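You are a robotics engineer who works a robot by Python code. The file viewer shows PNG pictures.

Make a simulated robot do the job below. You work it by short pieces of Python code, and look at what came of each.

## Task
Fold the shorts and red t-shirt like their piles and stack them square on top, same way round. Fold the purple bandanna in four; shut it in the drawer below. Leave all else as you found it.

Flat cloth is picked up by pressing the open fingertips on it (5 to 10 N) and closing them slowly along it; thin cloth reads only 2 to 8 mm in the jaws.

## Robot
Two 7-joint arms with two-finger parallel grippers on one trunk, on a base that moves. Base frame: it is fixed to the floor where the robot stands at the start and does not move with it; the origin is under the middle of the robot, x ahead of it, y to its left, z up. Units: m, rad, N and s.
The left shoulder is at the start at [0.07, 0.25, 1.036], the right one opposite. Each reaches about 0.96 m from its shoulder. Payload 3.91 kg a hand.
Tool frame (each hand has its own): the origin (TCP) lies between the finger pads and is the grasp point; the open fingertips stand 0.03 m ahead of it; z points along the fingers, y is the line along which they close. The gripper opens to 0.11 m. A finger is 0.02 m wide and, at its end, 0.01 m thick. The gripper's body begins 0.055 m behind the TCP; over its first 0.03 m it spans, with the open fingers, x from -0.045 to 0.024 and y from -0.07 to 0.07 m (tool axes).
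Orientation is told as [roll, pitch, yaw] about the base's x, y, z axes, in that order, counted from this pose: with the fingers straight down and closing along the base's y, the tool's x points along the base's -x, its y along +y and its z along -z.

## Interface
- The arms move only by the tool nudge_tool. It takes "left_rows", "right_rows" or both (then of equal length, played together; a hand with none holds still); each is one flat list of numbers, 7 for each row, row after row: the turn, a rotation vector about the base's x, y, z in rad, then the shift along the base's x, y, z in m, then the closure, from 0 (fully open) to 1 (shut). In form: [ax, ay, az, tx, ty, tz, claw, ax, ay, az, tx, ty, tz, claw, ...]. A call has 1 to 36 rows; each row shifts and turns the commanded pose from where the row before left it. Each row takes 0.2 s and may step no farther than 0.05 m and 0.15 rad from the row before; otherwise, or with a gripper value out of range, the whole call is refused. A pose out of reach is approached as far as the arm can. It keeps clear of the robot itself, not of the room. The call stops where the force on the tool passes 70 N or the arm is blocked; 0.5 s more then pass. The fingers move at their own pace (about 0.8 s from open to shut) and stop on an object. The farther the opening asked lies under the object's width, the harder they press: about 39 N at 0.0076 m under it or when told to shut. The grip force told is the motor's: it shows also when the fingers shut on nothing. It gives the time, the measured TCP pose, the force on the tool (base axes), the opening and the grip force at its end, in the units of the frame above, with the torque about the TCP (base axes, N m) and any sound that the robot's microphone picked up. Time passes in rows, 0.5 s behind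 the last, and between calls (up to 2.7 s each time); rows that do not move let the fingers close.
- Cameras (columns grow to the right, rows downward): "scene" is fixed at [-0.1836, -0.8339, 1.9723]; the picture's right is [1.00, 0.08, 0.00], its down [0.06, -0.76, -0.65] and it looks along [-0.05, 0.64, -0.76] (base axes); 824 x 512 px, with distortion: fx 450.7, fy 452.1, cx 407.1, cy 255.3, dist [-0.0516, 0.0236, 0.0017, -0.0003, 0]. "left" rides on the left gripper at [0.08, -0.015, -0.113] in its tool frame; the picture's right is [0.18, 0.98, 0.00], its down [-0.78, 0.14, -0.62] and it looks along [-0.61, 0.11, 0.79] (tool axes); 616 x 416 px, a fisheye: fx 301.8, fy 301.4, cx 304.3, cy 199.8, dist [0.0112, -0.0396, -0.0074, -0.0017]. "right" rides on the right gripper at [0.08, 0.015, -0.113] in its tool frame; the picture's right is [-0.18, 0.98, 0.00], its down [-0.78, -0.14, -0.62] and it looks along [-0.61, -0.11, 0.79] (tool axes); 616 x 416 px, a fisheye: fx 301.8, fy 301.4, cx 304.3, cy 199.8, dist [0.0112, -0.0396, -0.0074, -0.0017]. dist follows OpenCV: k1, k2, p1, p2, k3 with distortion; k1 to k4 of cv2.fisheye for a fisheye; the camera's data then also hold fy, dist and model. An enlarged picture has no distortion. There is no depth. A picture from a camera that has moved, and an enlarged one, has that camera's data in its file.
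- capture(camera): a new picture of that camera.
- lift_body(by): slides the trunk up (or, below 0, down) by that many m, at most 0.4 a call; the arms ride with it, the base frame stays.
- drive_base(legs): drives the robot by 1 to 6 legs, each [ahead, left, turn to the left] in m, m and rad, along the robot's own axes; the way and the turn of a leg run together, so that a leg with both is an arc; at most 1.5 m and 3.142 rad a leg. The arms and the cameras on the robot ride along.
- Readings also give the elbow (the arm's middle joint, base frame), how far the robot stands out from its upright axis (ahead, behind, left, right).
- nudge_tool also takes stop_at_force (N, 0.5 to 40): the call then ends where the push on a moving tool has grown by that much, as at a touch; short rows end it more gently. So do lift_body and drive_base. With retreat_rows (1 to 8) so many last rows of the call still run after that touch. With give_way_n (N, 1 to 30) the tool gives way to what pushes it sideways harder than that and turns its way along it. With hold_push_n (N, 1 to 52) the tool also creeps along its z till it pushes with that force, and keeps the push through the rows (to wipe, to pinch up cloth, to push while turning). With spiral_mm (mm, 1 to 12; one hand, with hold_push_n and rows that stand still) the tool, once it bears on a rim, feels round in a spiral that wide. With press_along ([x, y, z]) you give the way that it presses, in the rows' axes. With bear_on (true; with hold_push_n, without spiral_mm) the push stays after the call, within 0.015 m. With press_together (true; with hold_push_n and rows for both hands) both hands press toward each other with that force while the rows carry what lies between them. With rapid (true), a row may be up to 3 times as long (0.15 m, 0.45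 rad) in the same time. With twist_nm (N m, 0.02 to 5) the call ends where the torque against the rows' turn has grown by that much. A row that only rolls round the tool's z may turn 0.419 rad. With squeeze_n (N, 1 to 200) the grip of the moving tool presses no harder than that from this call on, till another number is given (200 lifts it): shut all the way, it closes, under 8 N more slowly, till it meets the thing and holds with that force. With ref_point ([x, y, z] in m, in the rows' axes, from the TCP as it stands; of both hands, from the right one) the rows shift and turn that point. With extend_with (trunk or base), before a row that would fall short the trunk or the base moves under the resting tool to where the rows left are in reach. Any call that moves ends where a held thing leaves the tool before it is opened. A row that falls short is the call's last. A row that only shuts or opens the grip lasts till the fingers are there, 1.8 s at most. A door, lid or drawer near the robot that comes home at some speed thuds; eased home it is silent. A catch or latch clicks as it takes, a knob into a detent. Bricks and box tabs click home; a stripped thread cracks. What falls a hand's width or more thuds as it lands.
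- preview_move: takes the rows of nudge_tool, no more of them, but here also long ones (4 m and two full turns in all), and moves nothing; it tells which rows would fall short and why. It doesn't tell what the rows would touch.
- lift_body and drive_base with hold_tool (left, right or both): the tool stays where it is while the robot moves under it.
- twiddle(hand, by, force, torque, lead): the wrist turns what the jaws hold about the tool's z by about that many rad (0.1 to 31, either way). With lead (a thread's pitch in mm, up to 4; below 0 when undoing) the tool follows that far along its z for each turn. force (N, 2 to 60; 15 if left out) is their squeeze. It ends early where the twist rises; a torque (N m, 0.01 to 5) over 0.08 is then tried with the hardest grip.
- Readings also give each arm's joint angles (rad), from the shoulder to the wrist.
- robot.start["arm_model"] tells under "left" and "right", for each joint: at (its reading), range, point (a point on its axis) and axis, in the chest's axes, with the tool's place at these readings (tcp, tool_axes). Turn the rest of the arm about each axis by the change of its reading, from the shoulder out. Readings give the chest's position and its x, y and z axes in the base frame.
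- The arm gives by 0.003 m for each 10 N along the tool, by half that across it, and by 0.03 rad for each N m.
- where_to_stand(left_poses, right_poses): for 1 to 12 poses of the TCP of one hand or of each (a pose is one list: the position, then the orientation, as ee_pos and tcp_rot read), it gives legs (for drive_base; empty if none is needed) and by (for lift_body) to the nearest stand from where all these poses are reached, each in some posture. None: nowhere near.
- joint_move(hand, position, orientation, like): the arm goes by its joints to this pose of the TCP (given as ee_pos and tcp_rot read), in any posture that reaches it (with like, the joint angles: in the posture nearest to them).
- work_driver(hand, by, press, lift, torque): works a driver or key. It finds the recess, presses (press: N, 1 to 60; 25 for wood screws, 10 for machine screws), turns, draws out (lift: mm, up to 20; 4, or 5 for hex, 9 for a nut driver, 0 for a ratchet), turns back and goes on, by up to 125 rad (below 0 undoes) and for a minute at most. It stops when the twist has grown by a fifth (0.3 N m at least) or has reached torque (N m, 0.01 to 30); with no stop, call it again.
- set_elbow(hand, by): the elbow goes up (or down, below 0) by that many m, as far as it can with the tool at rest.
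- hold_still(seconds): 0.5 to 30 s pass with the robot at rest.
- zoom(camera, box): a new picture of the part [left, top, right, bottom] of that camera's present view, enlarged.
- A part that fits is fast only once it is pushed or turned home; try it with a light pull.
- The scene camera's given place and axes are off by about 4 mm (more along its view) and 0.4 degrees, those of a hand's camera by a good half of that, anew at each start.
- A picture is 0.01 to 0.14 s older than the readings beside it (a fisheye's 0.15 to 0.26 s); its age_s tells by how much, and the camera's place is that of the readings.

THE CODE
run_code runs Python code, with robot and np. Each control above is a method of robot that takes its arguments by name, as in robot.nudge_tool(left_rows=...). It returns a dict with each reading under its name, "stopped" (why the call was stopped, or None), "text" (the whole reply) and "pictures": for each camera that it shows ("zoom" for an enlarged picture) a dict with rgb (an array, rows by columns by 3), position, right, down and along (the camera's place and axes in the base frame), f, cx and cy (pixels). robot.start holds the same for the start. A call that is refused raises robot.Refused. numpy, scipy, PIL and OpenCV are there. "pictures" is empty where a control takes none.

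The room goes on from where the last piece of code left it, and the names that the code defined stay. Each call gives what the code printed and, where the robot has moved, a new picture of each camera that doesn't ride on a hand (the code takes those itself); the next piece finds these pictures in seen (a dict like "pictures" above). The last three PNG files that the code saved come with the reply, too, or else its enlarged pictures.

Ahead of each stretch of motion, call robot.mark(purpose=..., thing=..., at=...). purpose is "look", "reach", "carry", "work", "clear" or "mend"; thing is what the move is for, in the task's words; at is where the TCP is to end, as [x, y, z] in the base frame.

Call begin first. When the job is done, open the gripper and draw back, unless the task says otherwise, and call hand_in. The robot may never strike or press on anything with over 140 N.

Request:
begin()

```text
The code runs in /workdir/runs/start0.
t: 0.0
left_ee_pos: [0.5195, 0.4562, 0.9595]
left_tcp_rot: [-0.009, 0.002, 0.002]
left_ft_force: [0.0, 0.0, 0.0]
left_ft_torque: [0.0, 0.0, 0.0]
left_finger_gap: 0.11
left_finger_force: 0.2
left_joint angles: [2.101, 1.271, -1.906, 1.819, 1.768, -1.698, 0.538]
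left_elbow: [0.191, 0.6268, 1.1]
right_ee_pos: [0.4844, -0.1195, 0.9901]
right_tcp_rot: [0.0, 0.004, 0.009]
right_ft_force: [0.0, 0.0, 0.0]
right_ft_torque: [0.0, 0.0, 0.0]
right_finger_gap: 0.11
right_finger_force: 0.0
right_joint angles: [1.836, 0.646, -1.482, 1.986, 1.868, -1.71, 1.361]
right_elbow: [0.389, -0.4751, 1.1247]
trunk travel left (down, up): [-0.471, 0.469]
robot x, y, heading: [-0.001, 0.0004, -0.001]
stands out: [0.57, 0.29, 0.7, 0.54]
chest position: [0.0037, 0.001, 1.036]
chest axes: [[1.0, 0.0, -0.0034], [0.0, 1.0, -0.001], [0.0034, 0.001, 1.0]]
at 0 s; pictures: scene
```

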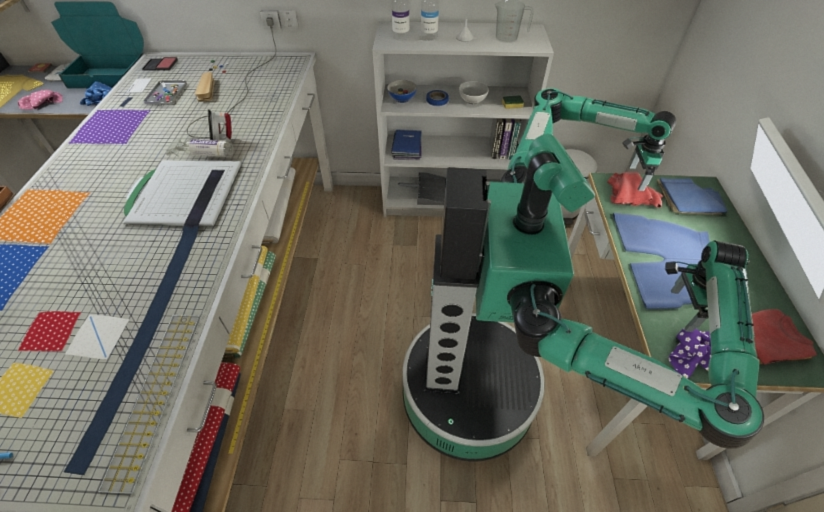

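```python
from PIL import Image
import cv2
print(robot.start.keys())
print(robot.start['arm_model'])
def save(p,name): Image.fromarray(np.asarray(p['rgb']).astype(np.uint8)).save(name)
z=robot.zoom(camera='scene',box=[570,150,824,410]); print(z['pictures'].keys()); save(z['pictures']['zoom'],'z.png')
print({k:v for k,v in z['pictures']['zoom'].items() if k!='rgb'}, z['pictures']['zoom']['rgb'].shape)
l=robot.capture(camera='left'); save(l['pictures']['left'],'l.png')
r=robot.capture(camera='right'); save(r['pictures']['right'],'r.png')
print({k:v for k,v in l['pictures']['left'].items() if k!='rgb'})
print(l['text'])
```

```text
dict_keys(['stopped', 'text', 't', 'left_ee_pos', 'left_tcp_rot', 'left_ft_force', 'left_ft_torque', 'left_finger_gap', 'left_finger_force', 'left_joint angles', 'left_elbow', 'right_ee_pos', 'right_tcp_rot', 'right_ft_force', 'right_ft_torque', 'right_finger_gap', 'right_finger_force', 'right_joint angles', 'right_elbow', 'trunk travel left (down, up)', 'robot x, y, heading', 'stands out', 'chest position', 'chest axes', 'pictures', 'arm_model'])
{'left': {'at': [2.10207, 1.27095, -1.9059, 1.81951, 1.76732, -1.69768, 0.53756], 'range': [[-1.15192, 2.96706], [-0.40143, 2.56563], [-2.56563, 2.56563], [0.03491, 2.51327], [-2.86234, 2.86234], [-2.00713, 2.00713], [-3.00197, 3.00197]], 'point': [[0.0664, 0.1733, 0.0007], [0.0664, 0.2489, 0.0008], [0.0969, 0.3636, 0.019], [0.187, 0.6255, 0.0649], [0.2974, 0.5827, 0.0846], [0.5119, 0.4555, 0.1182], [0.5121, 0.4551, 0.0632]], 'axis': [[0.0, -1.0, -0.001], [-0.5096, -0.0009, 0.8604], [-0.2541, -0.9552, -0.1515], [0.2109, 0.0981, -0.9726], [-0.8523, 0.5056, -0.1338], [-0.5106, -0.8598, 0.0033], [-0.0046, 0.0066, 1.0]], 'slides': [False, False, False, False, False, False, False], 'tcp': [0.5128, 0.4543, -0.0717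], 'tool_axes': [[-1.0, -0.0017, -0.0046], [-0.0017, 1.0, -0.0066], [0.0046, -0.0066, -1.0]]}, 'right': {'at': [1.83574, 0.6463, -1.48109, 1.98584, 1.8682, -1.70972, 1.36118], 'range': [[-1.15192, 2.96706], [-0.40143, 2.56563], [-2.56563, 2.56563], [0.03491, 2.51327], [-2.86234, 2.86234], [-2.00713, 2.00713], [-3.00197, 3.00197]], 'point': [[0.0664, -0.1755, 0.0004], [0.0664, -0.2511, 0.0003], [0.1588, -0.3234, 0.0256], [0.3854, -0.4762, 0.0897], [0.4273, -0.3659, 0.1121], [0.4769, -0.1218, 0.1474], [0.4771, -0.1217, 0.0924]], 'axis': [[0.0, -1.0, -0.001], [0.2652, 0.001, -0.9642], [0.7697, -0.6025, 0.2111], [-0.3162, -0.0725, 0.9459], [0.1972, 0.9703, 0.1403], [0.9799, -0.1995, 0.0024], [0.0027, 0.0013, -1.0]], 'slides': [False, False, False, False, False, False, False], 'tcp': [0.4775, -0.1215, -0.0426], 'tool_axes': [[-1.0, -0.0087, -0.0027], [-0.0087, 1.0, 0.0013], [0.0027, 0.0013, -1.0]]}}
dict_keys(['zoom'])
{'position': array([-0.1836, -0.8339,  1.9723]), 'right': array([0.997 , 0.0768, 0.    ]), 'down': array([ 0.0586, -0.761 , -0.6462]), 'along': array([-0.0496,  0.6442, -0.7632]), 'f': 863.7, 'cx': -7.1, 'cy': 208.6, 'age_s': 0.021} (511, 824, 3)
{'position': array([0.4398, 0.4423, 1.073 ]), 'right': array([-0.1797,  0.9837, -0.0081]), 'down': array([0.7771, 0.147 , 0.612 ]), 'along': array([ 0.6031,  0.1038, -0.7908]), 'f': 301.8, 'cx': 304.3, 'cy': 199.8, 'fy': 301.4, 'dist': array([ 0.0112, -0.0396, -0.0074, -0.0017]), 'model': 'fisheye', 'age_s': 0.223}
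taken
at 0 s; pictures: z.png, l.png, r.png
```

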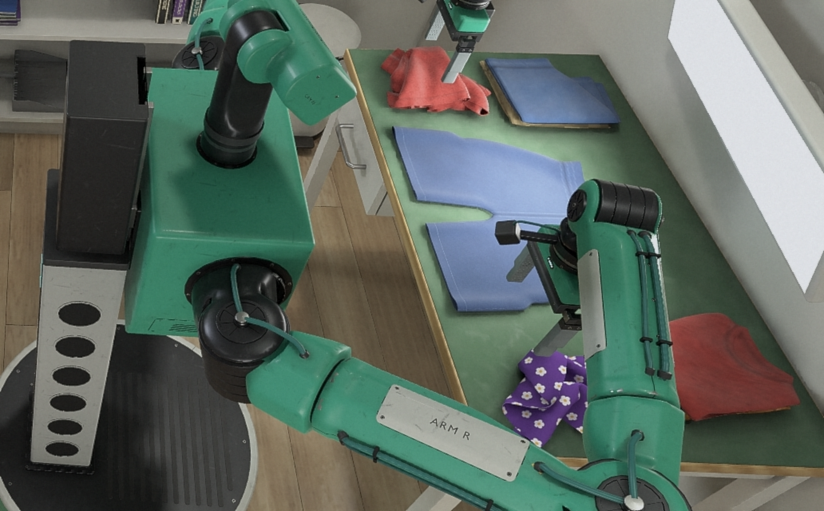

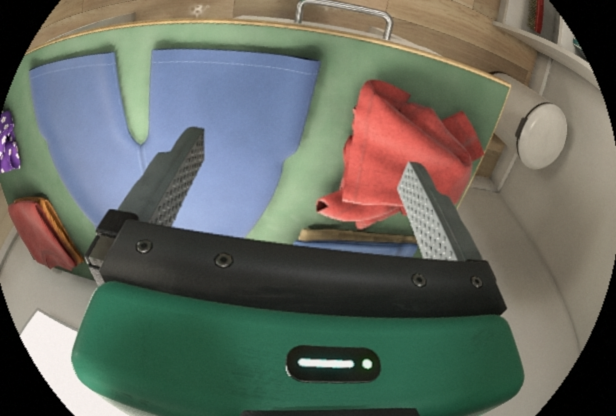

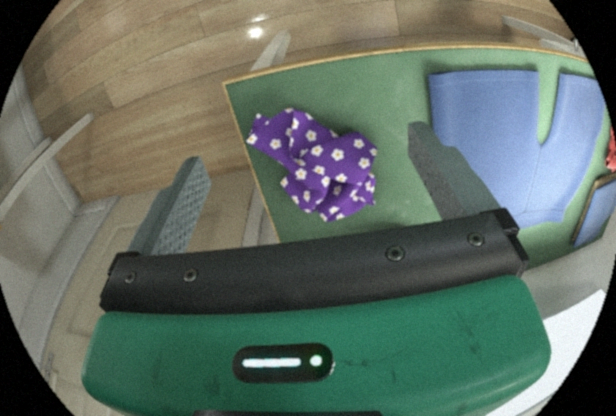

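```python
z1=robot.zoom(camera='scene',box=[650,165,740,225])['pictures']['zoom']; save(z1,'z1.png')
z2=robot.zoom(camera='scene',box=[730,295,824,375])['pictures']['zoom']; save(z2,'z2.png')
z3=robot.zoom(camera='scene',box=[565,160,685,270])['pictures']['zoom']; save(z3,'z3.png')
S0=robot.start['pictures']['scene']; L0=l['pictures']['left']; R0=r['pictures']['right']; Z0=z['pictures']['zoom']
print({k:v for k,v in S0.items() if k!='rgb'})
print({k:v for k,v in R0.items() if k!='rgb'})
```

```text
{'position': array([-0.1836, -0.8339,  1.9723]), 'right': array([0.997 , 0.0768, 0.    ]), 'down': array([ 0.0586, -0.761 , -0.6462]), 'along': array([-0.0496,  0.6442, -0.7632]), 'f': 450.7, 'cx': 407.1, 'cy': 255.3, 'fy': 452.1, 'dist': array([-0.0516,  0.0236,  0.0017, -0.0003,  0.    ]), 'model': 'radial', 'age_s': 0.021}
{'position': array([ 0.4039, -0.1049,  1.1035]), 'right': array([ 0.17  ,  0.9854, -0.0017]), 'down': array([ 0.7797, -0.1335,  0.6118]), 'along': array([ 0.6026, -0.1053, -0.7911]), 'f': 301.8, 'cx': 304.3, 'cy': 199.8, 'fy': 301.4, 'dist': array([ 0.0112, -0.0396, -0.0074, -0.0017]), 'model': 'fisheye', 'age_s': 0.192}
at 0 s; pictures: z1.png, z2.png, z3.png
```

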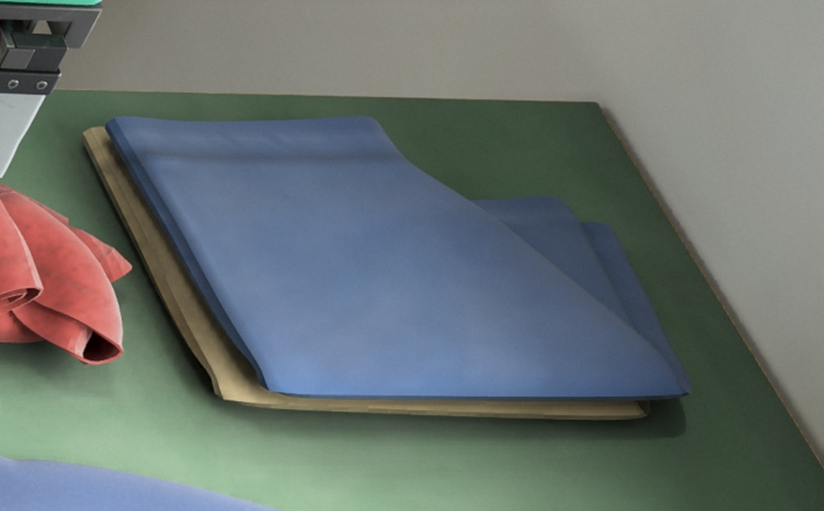

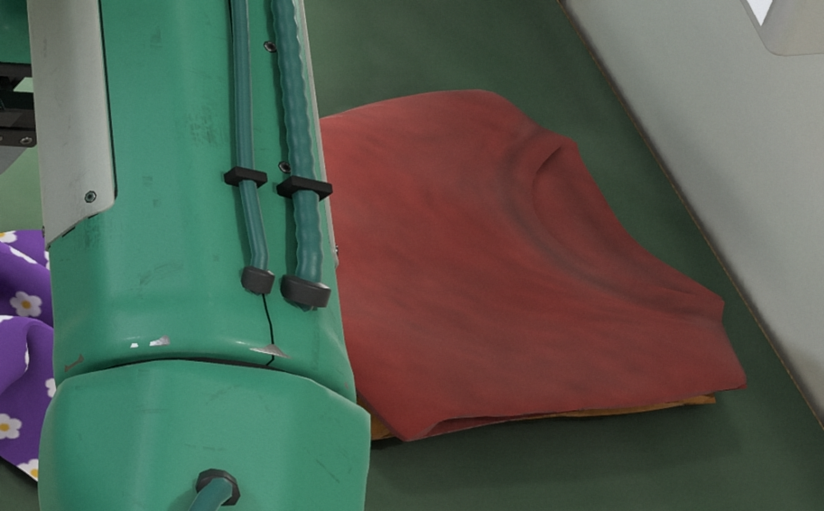

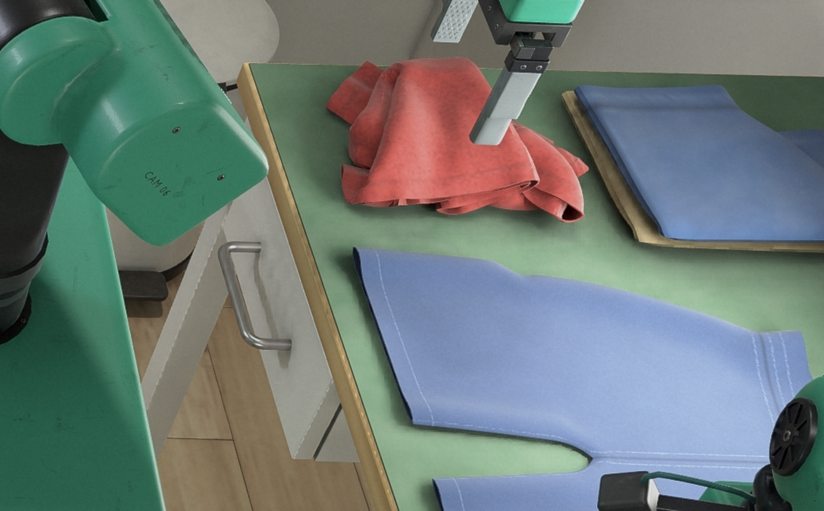

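```python
def ray(p,uv):
    uv=np.atleast_2d(np.array(uv,float))
    K=np.array([[p['f'],0,p['cx']],[0,p.get('fy',p['f']),p['cy']],[0,0,1.]])
    m=p.get('model')
    if m=='fisheye':
        xd=(uv[:,0]-K[0,2])/K[0,0]; yd=(uv[:,1]-K[1,2])/K[1,1]; td=np.hypot(xd,yd); k=p['dist']; t=td.copy()
        for i in range(20):
            f=t*(1+k[0]*t**2+k[1]*t**4+k[2]*t**6+k[3]*t**8)-td
            df=1+3*k[0]*t**2+5*k[1]*t**4+7*k[2]*t**6+9*k[3]*t**8
            t=t-f/df
        s=np.sin(t)/np.maximum(td,1e-9); c=np.stack([xd*s,yd*s,np.cos(t)],1)
    else:
        d=np.array(p['dist'],float) if m else np.zeros(5)
        n=cv2.undistortPoints(uv.reshape(-1,1,2),K,d).reshape(-1,2); c=np.c_[n,np.ones(len(n))]
    R=np.stack([p['right'],p['down'],p['along']],1)
    d=c@R.T; return d/np.linalg.norm(d,axis=1,keepdims=True)
def proj(p,X):
    X=np.atleast_2d(np.array(X,float)); R=np.stack([p['right'],p['down'],p['along']],1)
    c=(X-p['position'])@np.linalg.inv(R).T; m=p.get('model'); fy=p.get('fy',p['f'])
    if m=='fisheye':
        r=np.hypot(c[:,0],c[:,1]); t=np.arctan2(r,c[:,2]); k=p['dist']
        td=t*(1+k[0]*t**2+k[1]*t**4+k[2]*t**6+k[3]*t**8); s=td/np.maximum(r,1e-9); x=c[:,0]*s; y=c[:,1]*s
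        bad=t>1.3
    else:
        x=c[:,0]/c[:,2]; y=c[:,1]/c[:,2]; bad=c[:,2]<0.01
        if m:
            k1,k2,p1,p2,k3=p['dist']; r2=x*x+y*y; q=1+k1*r2+k2*r2**2+k3*r2**3
            x,y=x*q+2*p1*x*y+p2*(r2+2*x*x), y*q+p1*(r2+2*y*y)+2*p2*x*y
    o=np.stack([x*p['f']+p['cx'],y*fy+p['cy']],1); o[bad]=-1000; return o
def onz(p,uv,z):
    d=ray(p,uv); t=(z-p['position'][2])/d[:,2]; return p['position']+d*t[:,None]
def tri(*obs):
    A=np.zeros((3,3)); b=np.zeros(3); ds=[]
    for p,uv in obs:
        d=ray(p,uv)[0]; M=np.eye(3)-np.outer(d,d); A+=M; b+=M@p['position']; ds.append((M,p['position']))
    X=np.linalg.solve(A,b); return X.round(4),[round(float(np.linalg.norm(M@(X-o))),4) for M,o in ds]
print('near-left corner',tri((z3,(246,64)),(L0,(511,85))))
print('leg L outer hem',tri((z3,(354,248)),(L0,(320,61))))
print('leg L inner hem',tri((z3,(413,424)),(L0,(152,50))))
print('crotch',tri((z3,(590,459)),(L0,(141,145)),(R0,(541,145))))
print('leg R inner hem',tri((z3,(433,480)),(L0,(115,53)),(R0,(538,71))))
print('leg R outer hem',tri((Z0,(458,310)),(L0,(30,70)),(R0,(429,75))))
print('handle', tri((z3,(224,250)),(L0,(388,16))), tri((z3,(252,342)),(L0,(300,4))))
```

```text
near-left corner (array([0.4577, 0.6748, 0.7855]), [0.0034, 0.0034])
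leg L outer hem (array([0.5068, 0.4635, 0.7638]), [0.0089, 0.0089])
leg L inner hem (array([0.5151, 0.2758, 0.7534]), [0.0084, 0.0084])
crotch (array([0.6398, 0.2535, 0.7485]), [0.0135, 0.0025, 0.0111])
leg R inner hem (array([0.5112, 0.2204, 0.7516]), [0.0144, 0.0035, 0.0127])
leg R outer hem (array([0.5181, 0.0305, 0.7546]), [0.0137, 0.0031, 0.0116])
handle (array([0.4397, 0.539 , 0.6856]), [0.0072, 0.0072]) (array([0.4485, 0.4323, 0.6771]), [0.005, 0.005])
at 0 s; pictures: none, as the robot has not moved
```

```python
from PIL import ImageDraw
def ortho(p,z,xr=(0.40,1.10),yr=(-0.45,0.75),res=0.001,grid=0.05,name=None,pts=None):
    # up = +x, right = -y
    xs=np.arange(xr[1],xr[0],-res); ys=np.arange(yr[1],yr[0],-res)
    Y,X=np.meshgrid(ys,xs); P=np.stack([X.ravel(),Y.ravel(),np.full(X.size,z)],1)
    uv=proj(p,P).astype(np.float32).reshape(X.shape+(2,))
    im=cv2.remap(np.asarray(p['rgb']).astype(np.uint8),uv[...,0],uv[...,1],cv2.INTER_CUBIC)
    raw=im.copy()
    if name:
        I=Image.fromarray(im); d=ImageDraw.Draw(I,'RGBA')
        if grid:
            for x in np.arange(np.ceil(xr[0]/grid-1e-6)*grid,xr[1]+1e-6,grid):
                v=(xr[1]-x)/res; d.line([(0,v),(im.shape[1],v)],fill=(255,255,255,60)); d.text((2,v-11),'%.2f'%x,fill=(255,255,0,255))
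            for y in np.arange(np.ceil(yr[0]/grid-1e-6)*grid,yr[1]+1e-6,grid):
                u=(yr[1]-y)/res; d.line([(u,0),(u,im.shape[0])],fill=(255,255,255,60)); d.text((u+2,2),'%.2f'%y,fill=(255,255,0,255))
        for q in (pts or []):
            u=(yr[1]-q[1])/res; v=(xr[1]-q[0])/res; d.ellipse([u-3,v-3,u+3,v+3],outline=(0,255,255,255))
        I.save(name)
    return raw
print('crotch',tri((L0,(141,145)),(R0,(541,145))))
print('leg R inner hem',tri((L0,(115,53)),(R0,(538,71))))
print('leg R outer hem',tri((L0,(30,70)),(R0,(429,75))))
ortho(Z0,0.755,name='o1.png');ortho(L0,0.755,name='o2.png');ortho(R0,0.755,name='o3.png');
```

```text
crotch (array([0.6329, 0.2557, 0.7474]), [0.004, 0.004])
leg R inner hem (array([0.505 , 0.223 , 0.7478]), [0.0057, 0.0057])
leg R outer hem (array([0.5123, 0.0324, 0.751 ]), [0.0049, 0.0049])
at 0 s; pictures: o1.png, o2.png, o3.png
```

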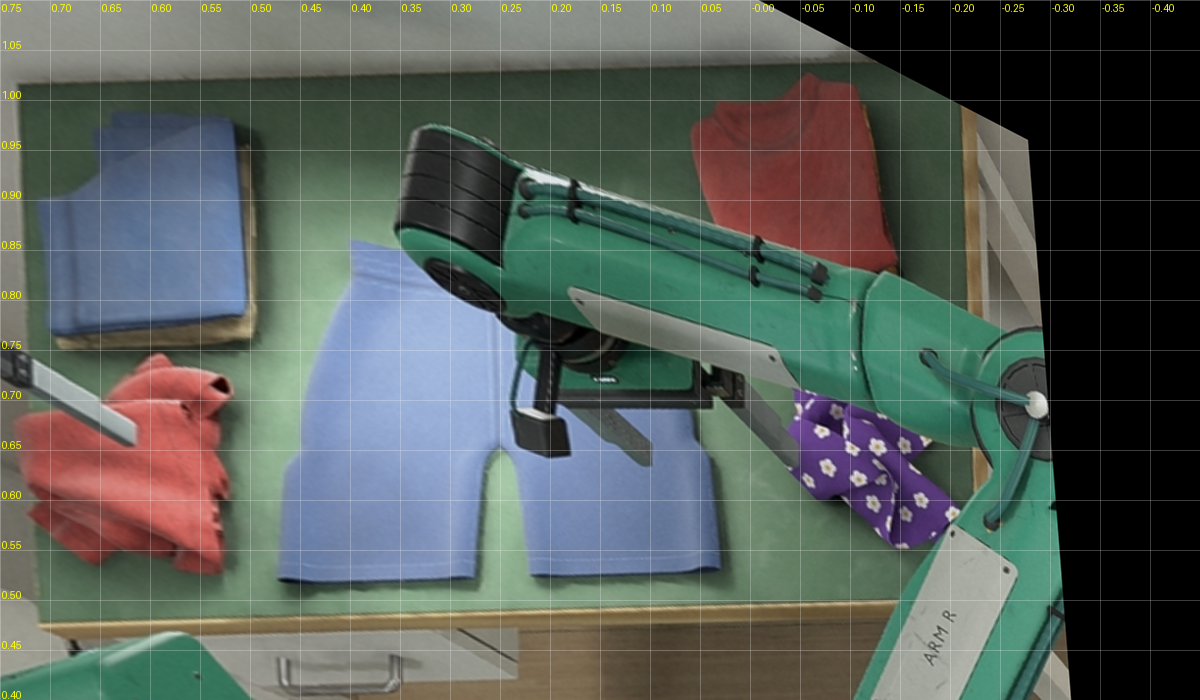

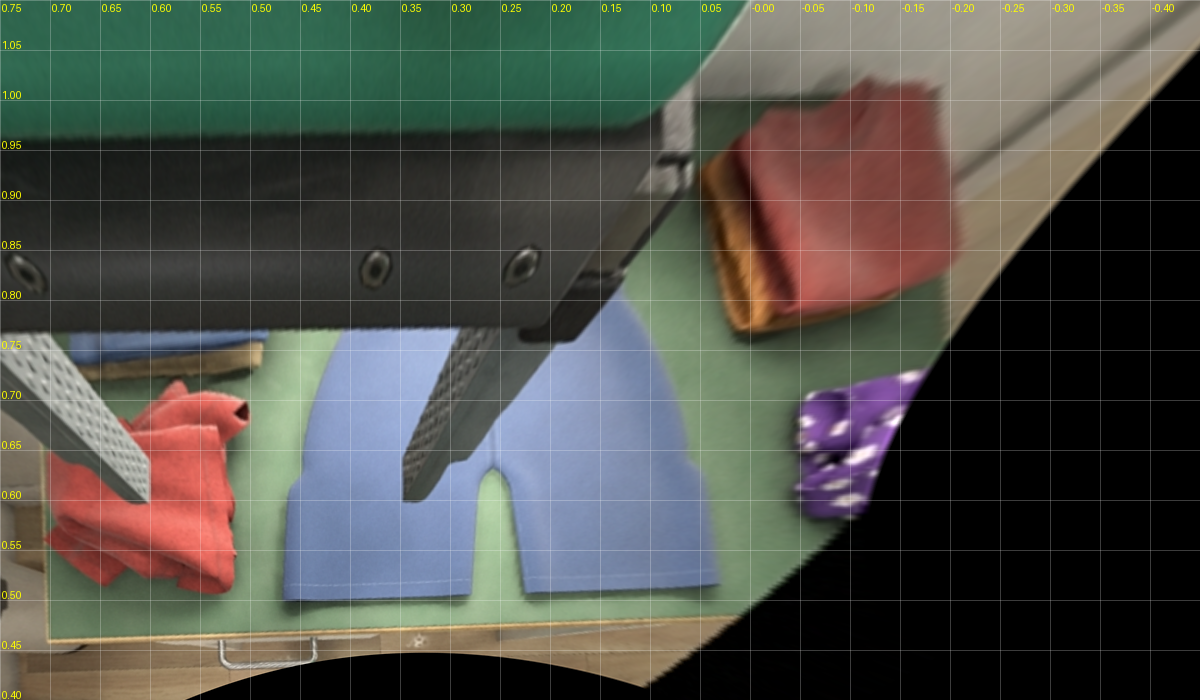

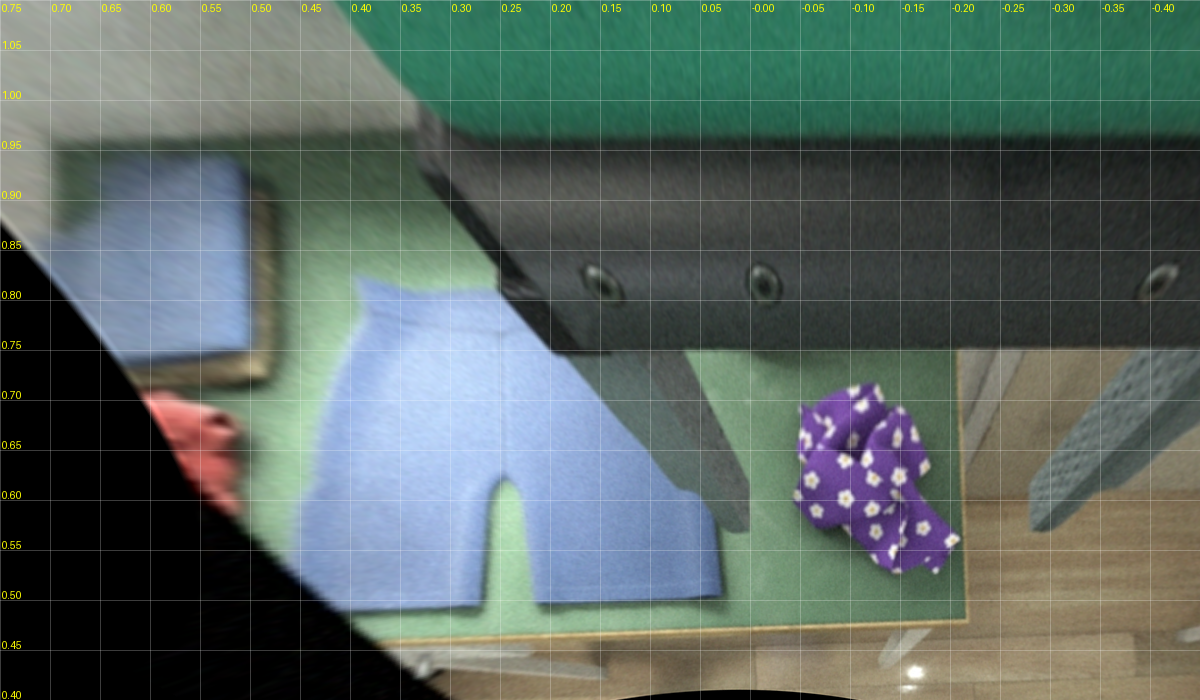

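```python
def zoom(cam,box,name=None):
    p=robot.zoom(camera=cam,box=[int(b) for b in box])['pictures']['zoom']
    if name: save(p,name)
    return p
zl1=zoom('left',[0,185,110,280],'a.png')
zl2=zoom('left',[285,205,430,270],'b.png')
zr1=zoom('right',[545,160,616,260],'c.png')
for p in (zl1,zl2,zr1): print({k:v for k,v in p.items() if k!='rgb'},p['rgb'].shape)
```

```text
{'position': array([0.4398, 0.4423, 1.073 ]), 'right': array([-0.1797,  0.9837, -0.0081]), 'down': array([0.7771, 0.147 , 0.612 ]), 'along': array([ 0.6031,  0.1038, -0.7908]), 'f': 502.5, 'cx': 994.8, 'cy': 198.6, 'age_s': 0.223} (616, 616, 3)
{'position': array([0.4398, 0.4423, 1.073 ]), 'right': array([-0.1797,  0.9837, -0.0081]), 'down': array([0.7771, 0.147 , 0.612 ]), 'along': array([ 0.6031,  0.1038, -0.7908]), 'f': 1193.5, 'cx': 77.3, 'cy': 147.0, 'age_s': 0.223} (616, 616, 3)
{'position': array([ 0.4039, -0.1049,  1.1035]), 'right': array([ 0.17  ,  0.9854, -0.0017]), 'down': array([ 0.7797, -0.1335,  0.6118]), 'along': array([ 0.6026, -0.1053, -0.7911]), 'f': 256.4, 'cx': 66.0, 'cy': 66.0, 'age_s': 0.192} (616, 616, 3)
at 0 s; pictures: a.png, b.png, c.png
```

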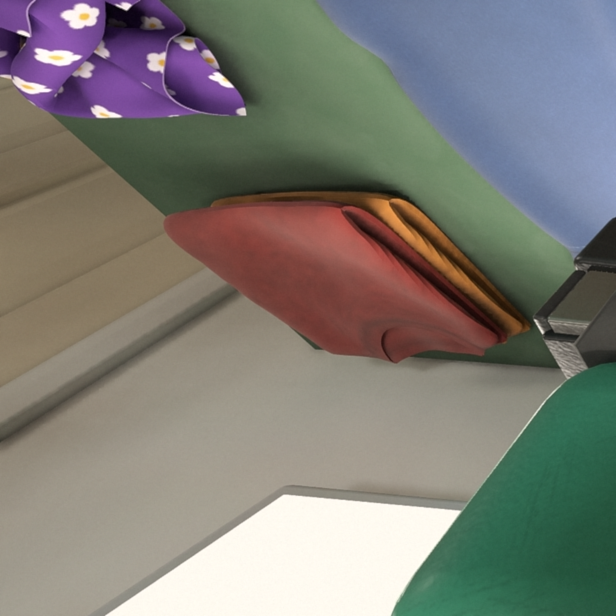

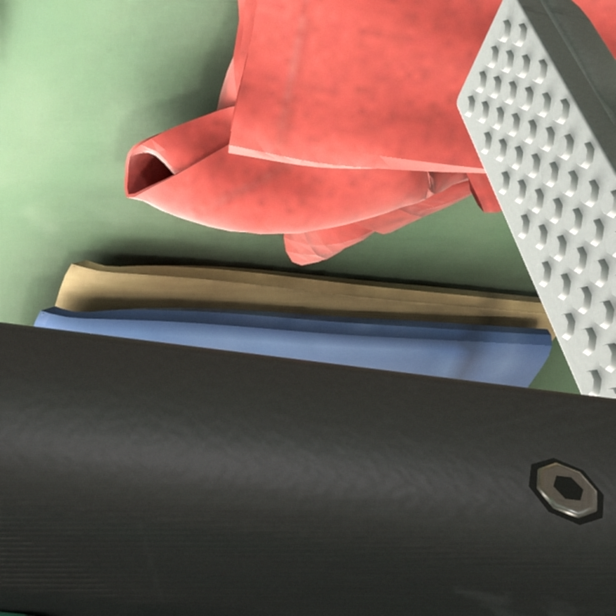

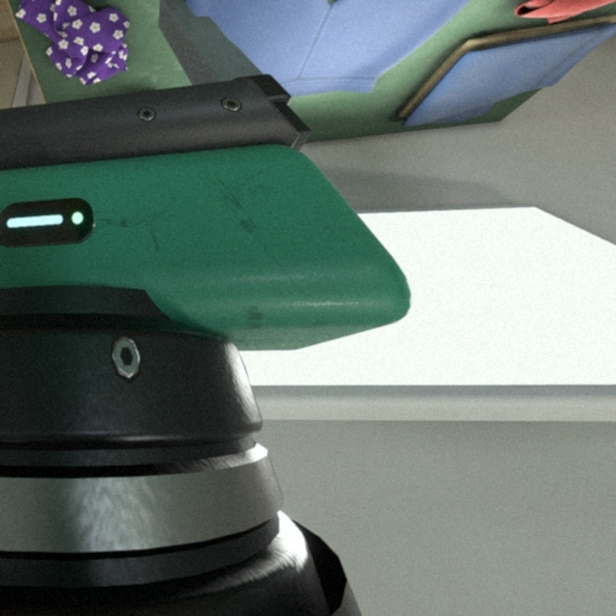

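```python
zl3=zoom('left',[25,195,90,270]); Image.fromarray(zl3['rgb'][::-1,::-1]).save('a.png')
zl4=zoom('left',[310,65,490,245]); Image.fromarray(zl4['rgb'][::-1,::-1]).save('b.png')
z4=zoom('scene',[600,165,675,212],'c.png')
```

```text
at 0 s; pictures: a.png, b.png, c.png
```

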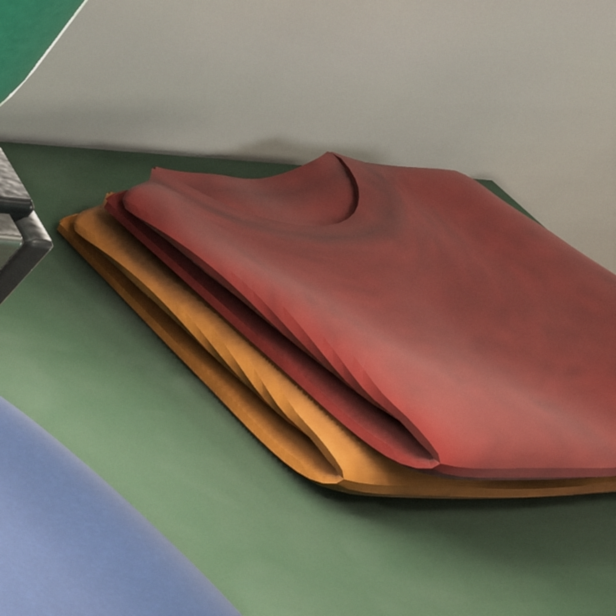

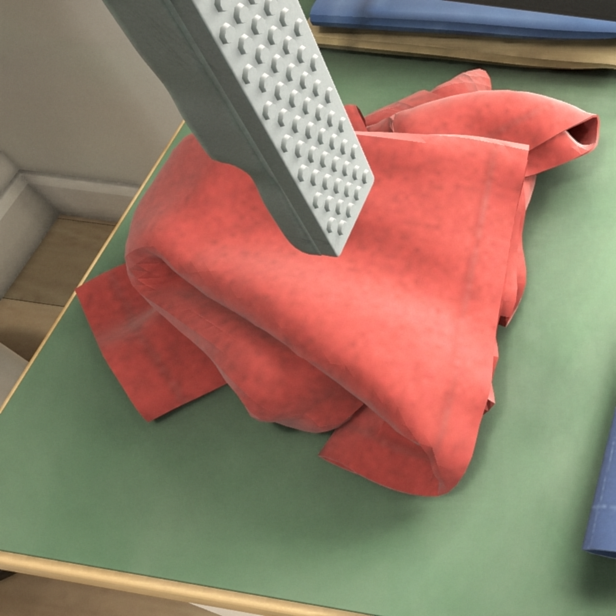

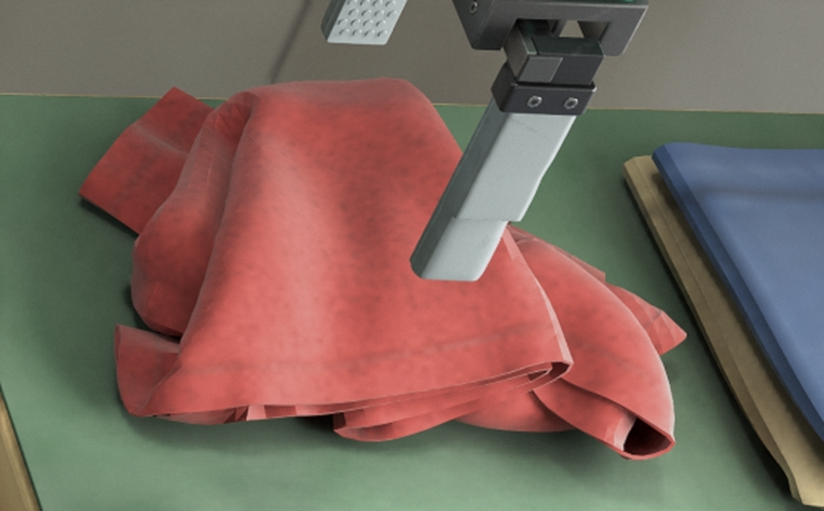

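```python
zr2=zoom('right',[240,95,385,240]); Image.fromarray(zr2['rgb'][::-1,::-1]).save('d.png')
zr3=zoom('right',[420,60,600,240]); Image.fromarray(zr3['rgb'][::-1,::-1]).save('e.png')
z5=zoom('scene',[605,205,725,315],'f.png')
```

```text
at 0 s; pictures: d.png, e.png, f.png
```

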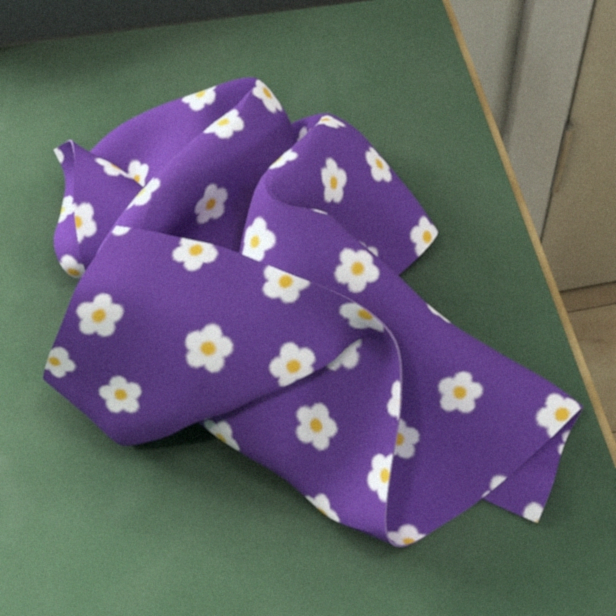

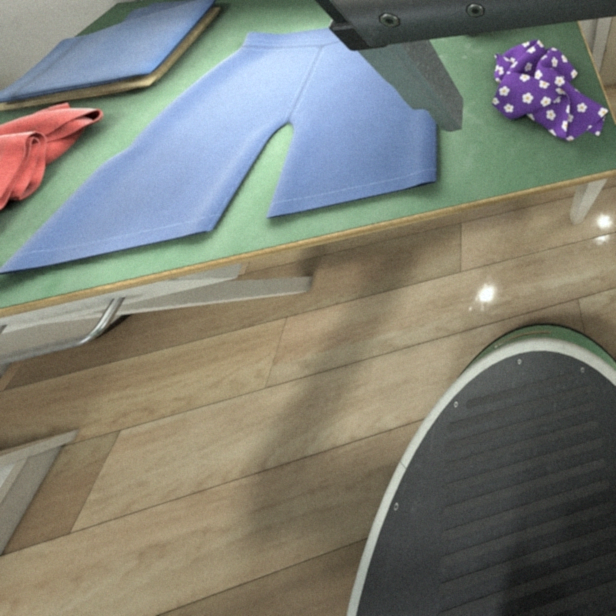

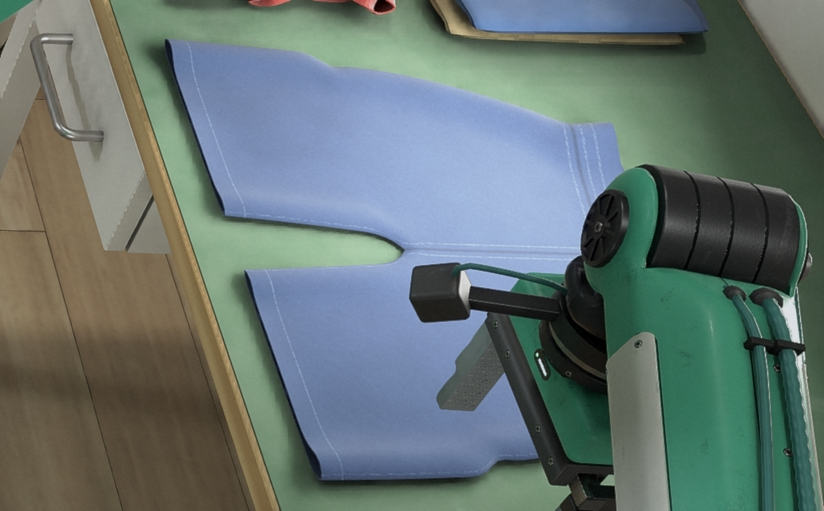

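```python
print('shelf foot',onz(S0,[(384,215),(440,214)],0).round(3))
for h in (0.9,1.0,1.1): print('shelf top',h,onz(S0,[(373,52),(552,55)],h).round(3))
for h in (0,0.3,0.4): print('bin',h,onz(S0,[(575,165),(597,167),(570,222)],h).round(3))
print('table leg',onz(S0,[(592,455),(700,457)],0).round(3))
print('bin lid tri',tri((L0,(542,137)),(S0,(577,166))))
from scipy.spatial.transform import Rotation as Rot, Slerp
RZ=np.diag([-1.,1,-1])
def rpy2R(rpy): return Rot.from_euler('xyz',rpy)
ST={}
def upd(o):
    for k,v in o.items():
        if k not in('pictures','text'): ST[k]=v
    return o
upd(robot.start)
def pos(h): return np.array(ST[h+'_ee_pos'],float)
def rot(h): return rpy2R(ST[h+'_tcp_rot'])
D=np.deg2rad
for L,R in [([[0.825,0.375,0.775,0,0,0],[0.83,0.125,0.785,0,0,0]],[[0.52,0.455,0.775,0,0,0],[0.528,0.04,0.785,0,0,0]]),
            ([[0.52,0.455,0.775,0,0,0],[0.528,0.04,0.785,0,0,0]],[[0.825,0.375,0.775,0,0,0],[0.83,0.125,0.785,0,0,0]])]:
    o=robot.where_to_stand(left_poses=L,right_poses=R); print(o['text'])
zb=zoom('scene',[520,110,700,280],'a.png')
zb=zoom('left',[470,50,610,190],'b.png')
```

```text
shelf foot [[-0.48   1.146  0.   ]
 [-0.133  1.181  0.   ]]
shelf top 0.9 [[-0.532  1.418  0.9  ]
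 [ 0.383  1.465  0.9  ]]
shelf top 1.0 [[-0.5    1.208  1.   ]
 [ 0.331  1.251  1.   ]]
shelf top 1.1 [[-0.467  0.998  1.1  ]
 [ 0.278  1.036  1.1  ]]
bin 0 [[0.794 1.743 0.   ]
 [0.945 1.735 0.   ]
 [0.669 1.176 0.   ]]
bin 0.3 [[0.645 1.351 0.3  ]
 [0.774 1.344 0.3  ]
 [0.539 0.87  0.3  ]]
bin 0.4 [[0.596 1.221 0.4  ]
 [0.716 1.214 0.4  ]
 [0.496 0.768 0.4  ]]
table leg [[ 0.551 -0.205 -0.   ]
 [ 1.01  -0.183  0.   ]]
bin lid tri (array([0.56  , 1.0976, 0.4906]), [0.0017, 0.0017])
legs: [[0.225, 0.3, 0.0], [0.0, 0.0, -0.262]]
by: 0.0
legs: [[0.3, 0.15, 0.0], [0.0, 0.0, 0.262]]
by: 0.1
at 0 s; pictures: scene, a.png, b.png
```

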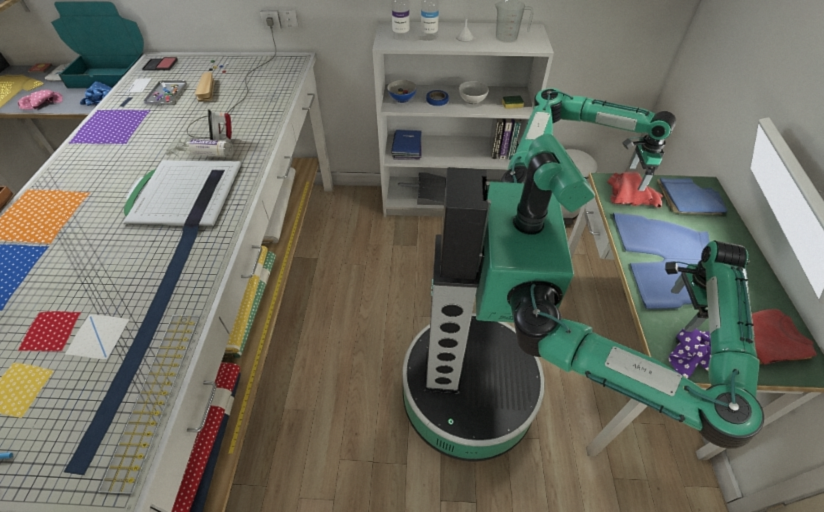

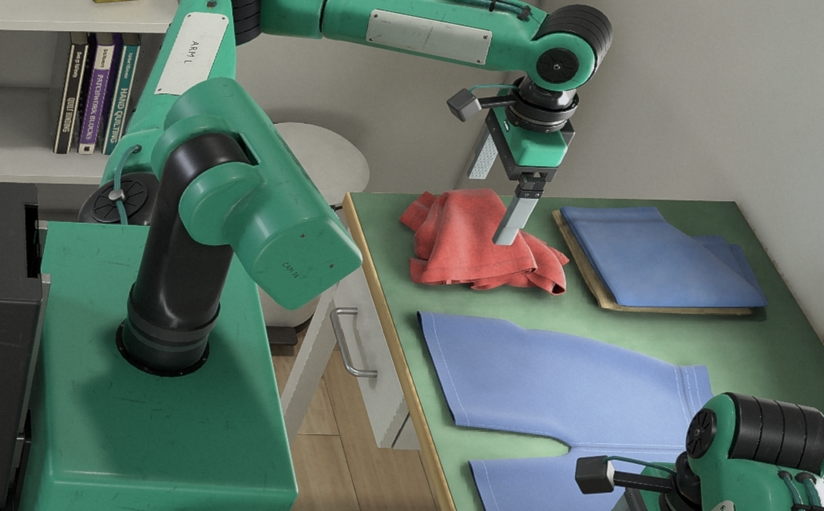

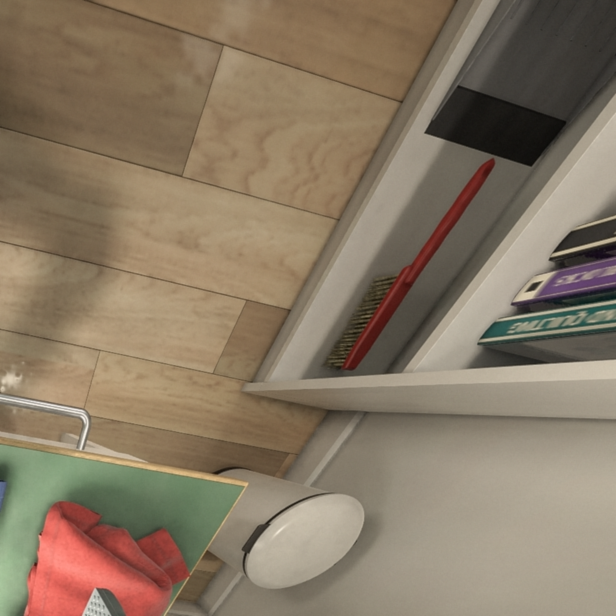

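```python
from scipy.interpolate import PchipInterpolator, CubicSpline
CL={'left':0.0,'right':0.0}
def cl(gap): return float(np.clip(1-gap/0.11,0,1))
def E(r=0,p=0,y=0): return Rot.from_euler('xyz',[r,p,y],degrees=True)
def plan(L=None,R=None,v=0.04,w=0.12,n=None,ease=True,start=None,lin=False,maxv=0.0495,maxw=0.148):
    """L,R: lists of waypoints (pos,Rot or None,closure or None); the same number for both hands. Smooth path through them."""
    W={}
    for h,wp in (('left',L),('right',R)):
        if wp is None: continue
        p0,r0,c0=(start[h] if start else (pos(h),rot(h),CL[h]))
        P=[np.array(p0,float)];Q=[r0];C=[c0]
        for q in wp:
            q=list(q)+[None]*(3-len(q))
            P.append(P[-1] if q[0] is None else np.array(q[0],float)); Q.append(Q[-1] if q[1] is None else q[1]); C.append(C[-1] if q[2] is None else q[2])
        W[h]=(np.array(P),Q,np.array(C))
    m=len(next(iter(W.values()))[0]); seg=np.full(m-1,1e-3)
    for P,Q,C in W.values():
        assert len(P)==m
        for i in range(m-1): seg[i]=max(seg[i],np.linalg.norm(P[i+1]-P[i])/v,(Q[i+1]*Q[i].inv()).magnitude()/w,abs(C[i+1]-C[i])/0.3)
    T=np.r_[0,np.cumsum(seg)]; N=n or int(np.ceil(T[-1]+(1.5 if ease else 0)))
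    while True:
        sp=np.ones(N)
        if ease and N>=3:
            k=np.arange(N); sp=np.minimum(1,np.minimum((k+0.8)/2.0,(N-1-k+0.7)/2.2))
        t=np.r_[0,np.cumsum(sp)]; t=np.clip(t/t[-1]*T[-1],0,T[-1]); out={}; ok=True
        for h,(P,Q,C) in W.items():
            p=np.stack([np.interp(t,T,P[:,j]) for j in range(3)],1) if lin else PchipInterpolator(T,P)(t)
            q=Slerp(T,Rot.concatenate(Q))(t); c=np.interp(t,T,C)
            dr=(q[1:]*q[:-1].inv()).as_rotvec(); dp=np.diff(p,axis=0)
            if np.linalg.norm(dp,axis=1).max()>maxv or np.linalg.norm(dr,axis=1).max()>maxw: ok=False
            out[h]=np.c_[dr,dp,np.clip(c[1:],0,1)]
        if ok: return out
        N+=1
def kw(rows): return {h+'_rows':[float(x) for x in np.ravel(r)] for h,r in rows.items()}
def brief(o):
    s='t %.1f stop=%s'%(o['t'],o['stopped'])
    for h in ('left','right'):
        s+='\n %s p=%s rpy=%s F=%s gap=%.4f gf=%.1f elb=%s'%(h[0].upper(),np.round(o[h+'_ee_pos'],4).tolist(),np.round(np.rad2deg(o[h+'_tcp_rot']),1).tolist(),o[h+'_ft_force'],o[h+'_finger_gap'],o[h+'_finger_force'],np.round(o[h+'_elbow'],2).tolist())
    keys=[k+':' for k in o.keys()]
    ex=[ln for ln in o['text'].split('\n') if not any(ln.startswith(k) for k in keys)]
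    print(s+('\n '+' | '.join(ex) if ex else ''))
def go(rows,quiet=False,**k):
    N=len(next(iter(rows.values()))); o=None
    nch=int(np.ceil(N/36)); per=int(np.ceil(N/nch))
    for i in range(0,N,per):
        part={h:r[i:i+per] for h,r in rows.items()}
        o=upd(robot.nudge_tool(**kw(part),**k))
        for h,r in part.items(): CL[h]=float(r[-1,6])
        if o['stopped']: break
    if not quiet: brief(o)
    return o
def pv(L=None,R=None,shift=(0,0,0)):
    rows={}
    for h,wp in (('left',L),('right',R)):
        if wp is None: continue
        p,q=pos(h),rot(h); rr=[]
        for a in wp:
            p2=np.array(a[0])-np.array(shift); q2=a[1] if len(a)>1 and a[1] is not None else q
            rr.append(np.r_[(q2*q.inv()).as_rotvec(),p2-p,a[2] if len(a)>2 and a[2] is not None else CL[h]]); p,q=p2,q2
        rows[h]=np.array(rr)
    try:
        o=robot.preview_move(**kw(rows)); print(o['text']); return o
    except robot.Refused as e: print('refused',e)
o=pv(L=[([0.825,0.375,0.86],E()),([0.825,0.375,0.775],E()),([0.825,0.25,0.89],E()),([0.83,0.125,0.785],E())],
   R=[([0.52,0.455,0.86],E()),([0.52,0.455,0.775],E()),([0.524,0.25,0.96],E()),([0.528,0.04,0.785],E())],shift=(0.15,0.30,0))
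print(o.keys())
```

```text
every row is in reach
dict_keys(['stopped', 'text', 'every row is in reach', 'pictures'])
at 0 s; pictures: scene
```

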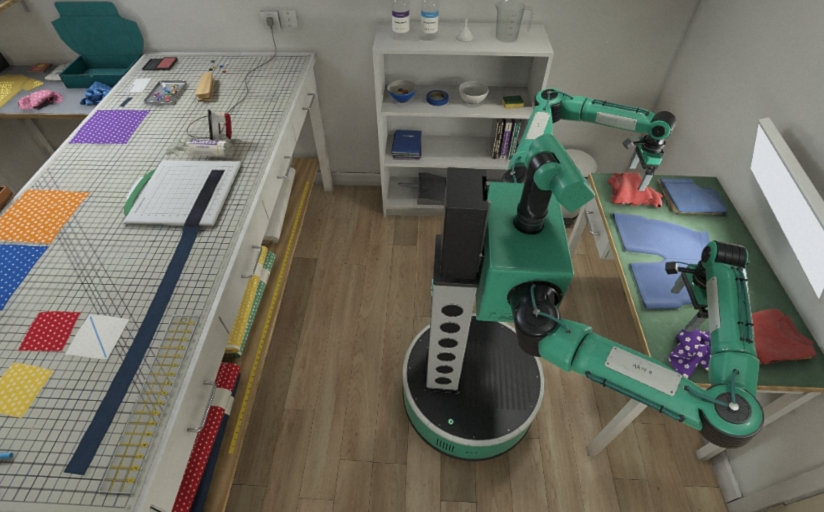

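```python
robot.mark(purpose='reach',thing='shorts',at=[0.634,0.18,0.99])
o=upd(robot.drive_base(legs=[[0.15,0.30,0.0]])); brief(o); print(o['robot x, y, heading'],o['chest position'])
def cap(c,name=None):
    p=robot.capture(camera=c)['pictures'][c]
    if name: Image.fromarray(np.asarray(p['rgb'])[::-1,::-1] if c!='scene' else np.asarray(p['rgb'])).save(name)
    return p
L1=cap('left','l.png'); R1=cap('right','r.png')
```

```text
t 2.3 stop=None
 L p=[0.6721, 0.7514, 0.9609] rpy=[-0.4, 0.1, -0.2] F=[0.1, -0.6, -0.3] gap=0.1100 gf=0.1 elb=[0.35, 0.92, 1.1]
 R p=[0.6342, 0.1758, 0.9908] rpy=[0.0, 0.2, 0.2] F=[-0.1, 0.1, -0.1] gap=0.1100 gf=0.0 elb=[0.54, -0.18, 1.13]
[0.1561, 0.3016, -0.005] [0.1543, 0.2998, 1.0361]
at 2 s; pictures: scene, l.png, r.png
```

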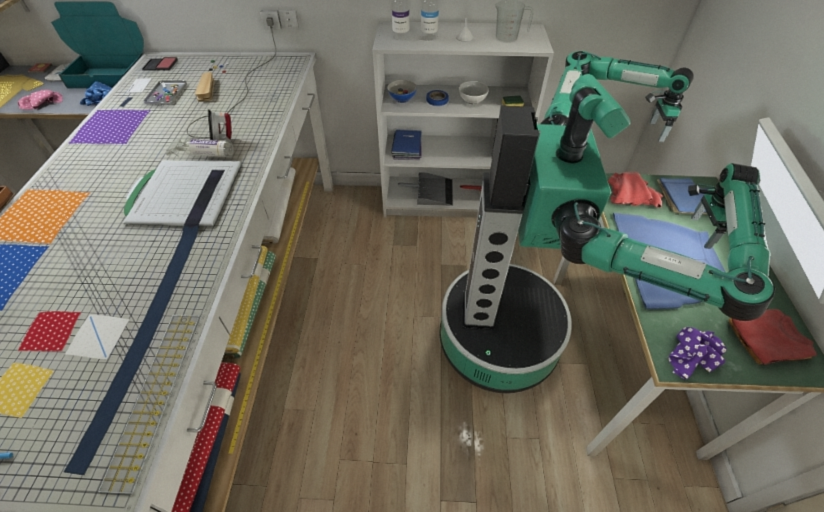

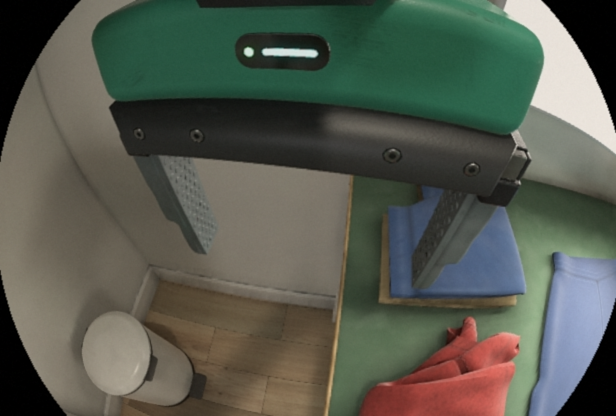

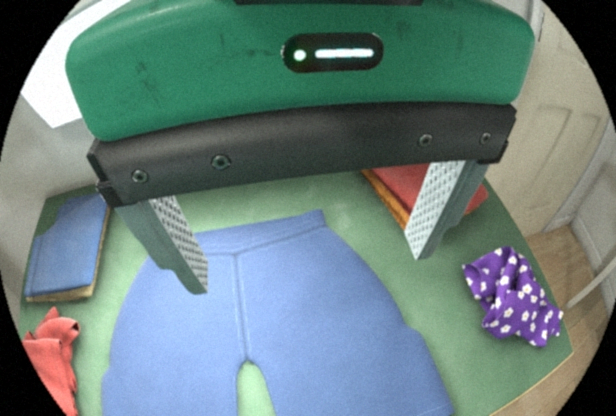

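```python
def zoomw(cam,xr,yr,z=0.76,name=None,flip=None):
    p=robot.capture(camera=cam)['pictures'][cam]; H,Wd=p['rgb'].shape[:2]
    g=np.array([[x,y,z] for x in np.linspace(*xr,5) for y in np.linspace(*yr,5)]); uv=proj(p,g); uv=uv[uv[:,0]>-999]
    b=[max(0,uv[:,0].min()),max(0,uv[:,1].min()),min(Wd,uv[:,0].max()+1),min(H,uv[:,1].max()+1)]
    q=zoom(cam,b)
    if (cam!='scene') if flip is None else flip: q=flipped(q)
    if name: save(q,name)
    return q
def flipped(p):
    q=dict(p); H,Wd=p['rgb'].shape[:2]; q['rgb']=np.ascontiguousarray(p['rgb'][::-1,::-1]); q['right']=-p['right']; q['down']=-p['down']; q['cx']=Wd-1-p['cx']; q['cy']=H-1-p['cy']; return q
zp1=zoomw('left',(0.72,0.98),(0.46,0.70),0.77,'a.png')
zp2=zoom('scene',[725,298,824,372],'b.png')
zp3=zoomw('left',(0.58,0.74),(0.49,0.70),0.78,'c.png')
```

```text
at 2 s; pictures: a.png, b.png, c.png
```

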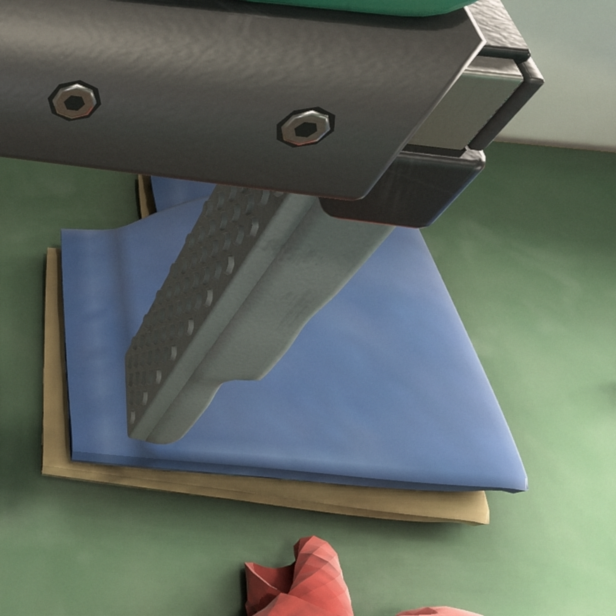

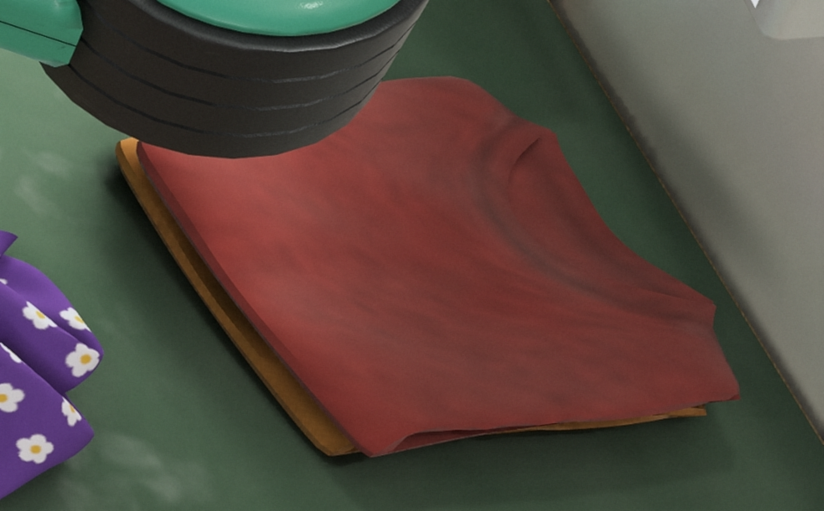

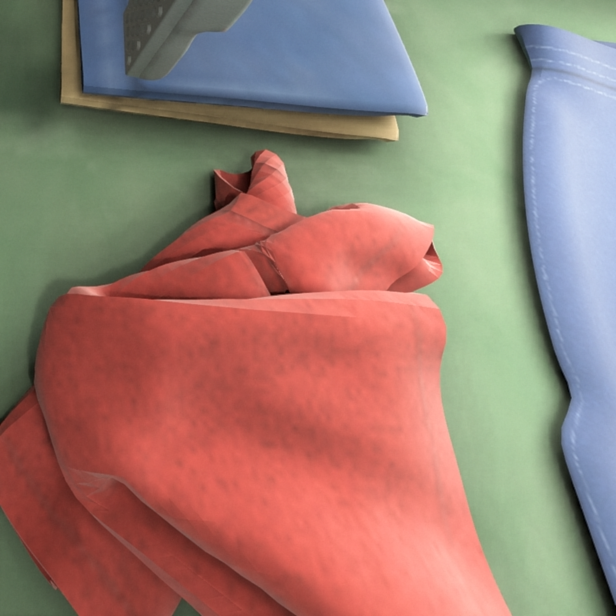

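```python
zq1=zoomw('right',(0.72,0.98),(0.46,0.70),0.77,'d.png')
zq2=zoomw('right',(0.6,0.88),(0.05,0.45),0.75,'e.png')
zq3=zoomw('right',(0.74,0.98),(-0.17,0.08),0.77,'f.png')
```

```text
at 2 s; pictures: d.png, e.png, f.png
```

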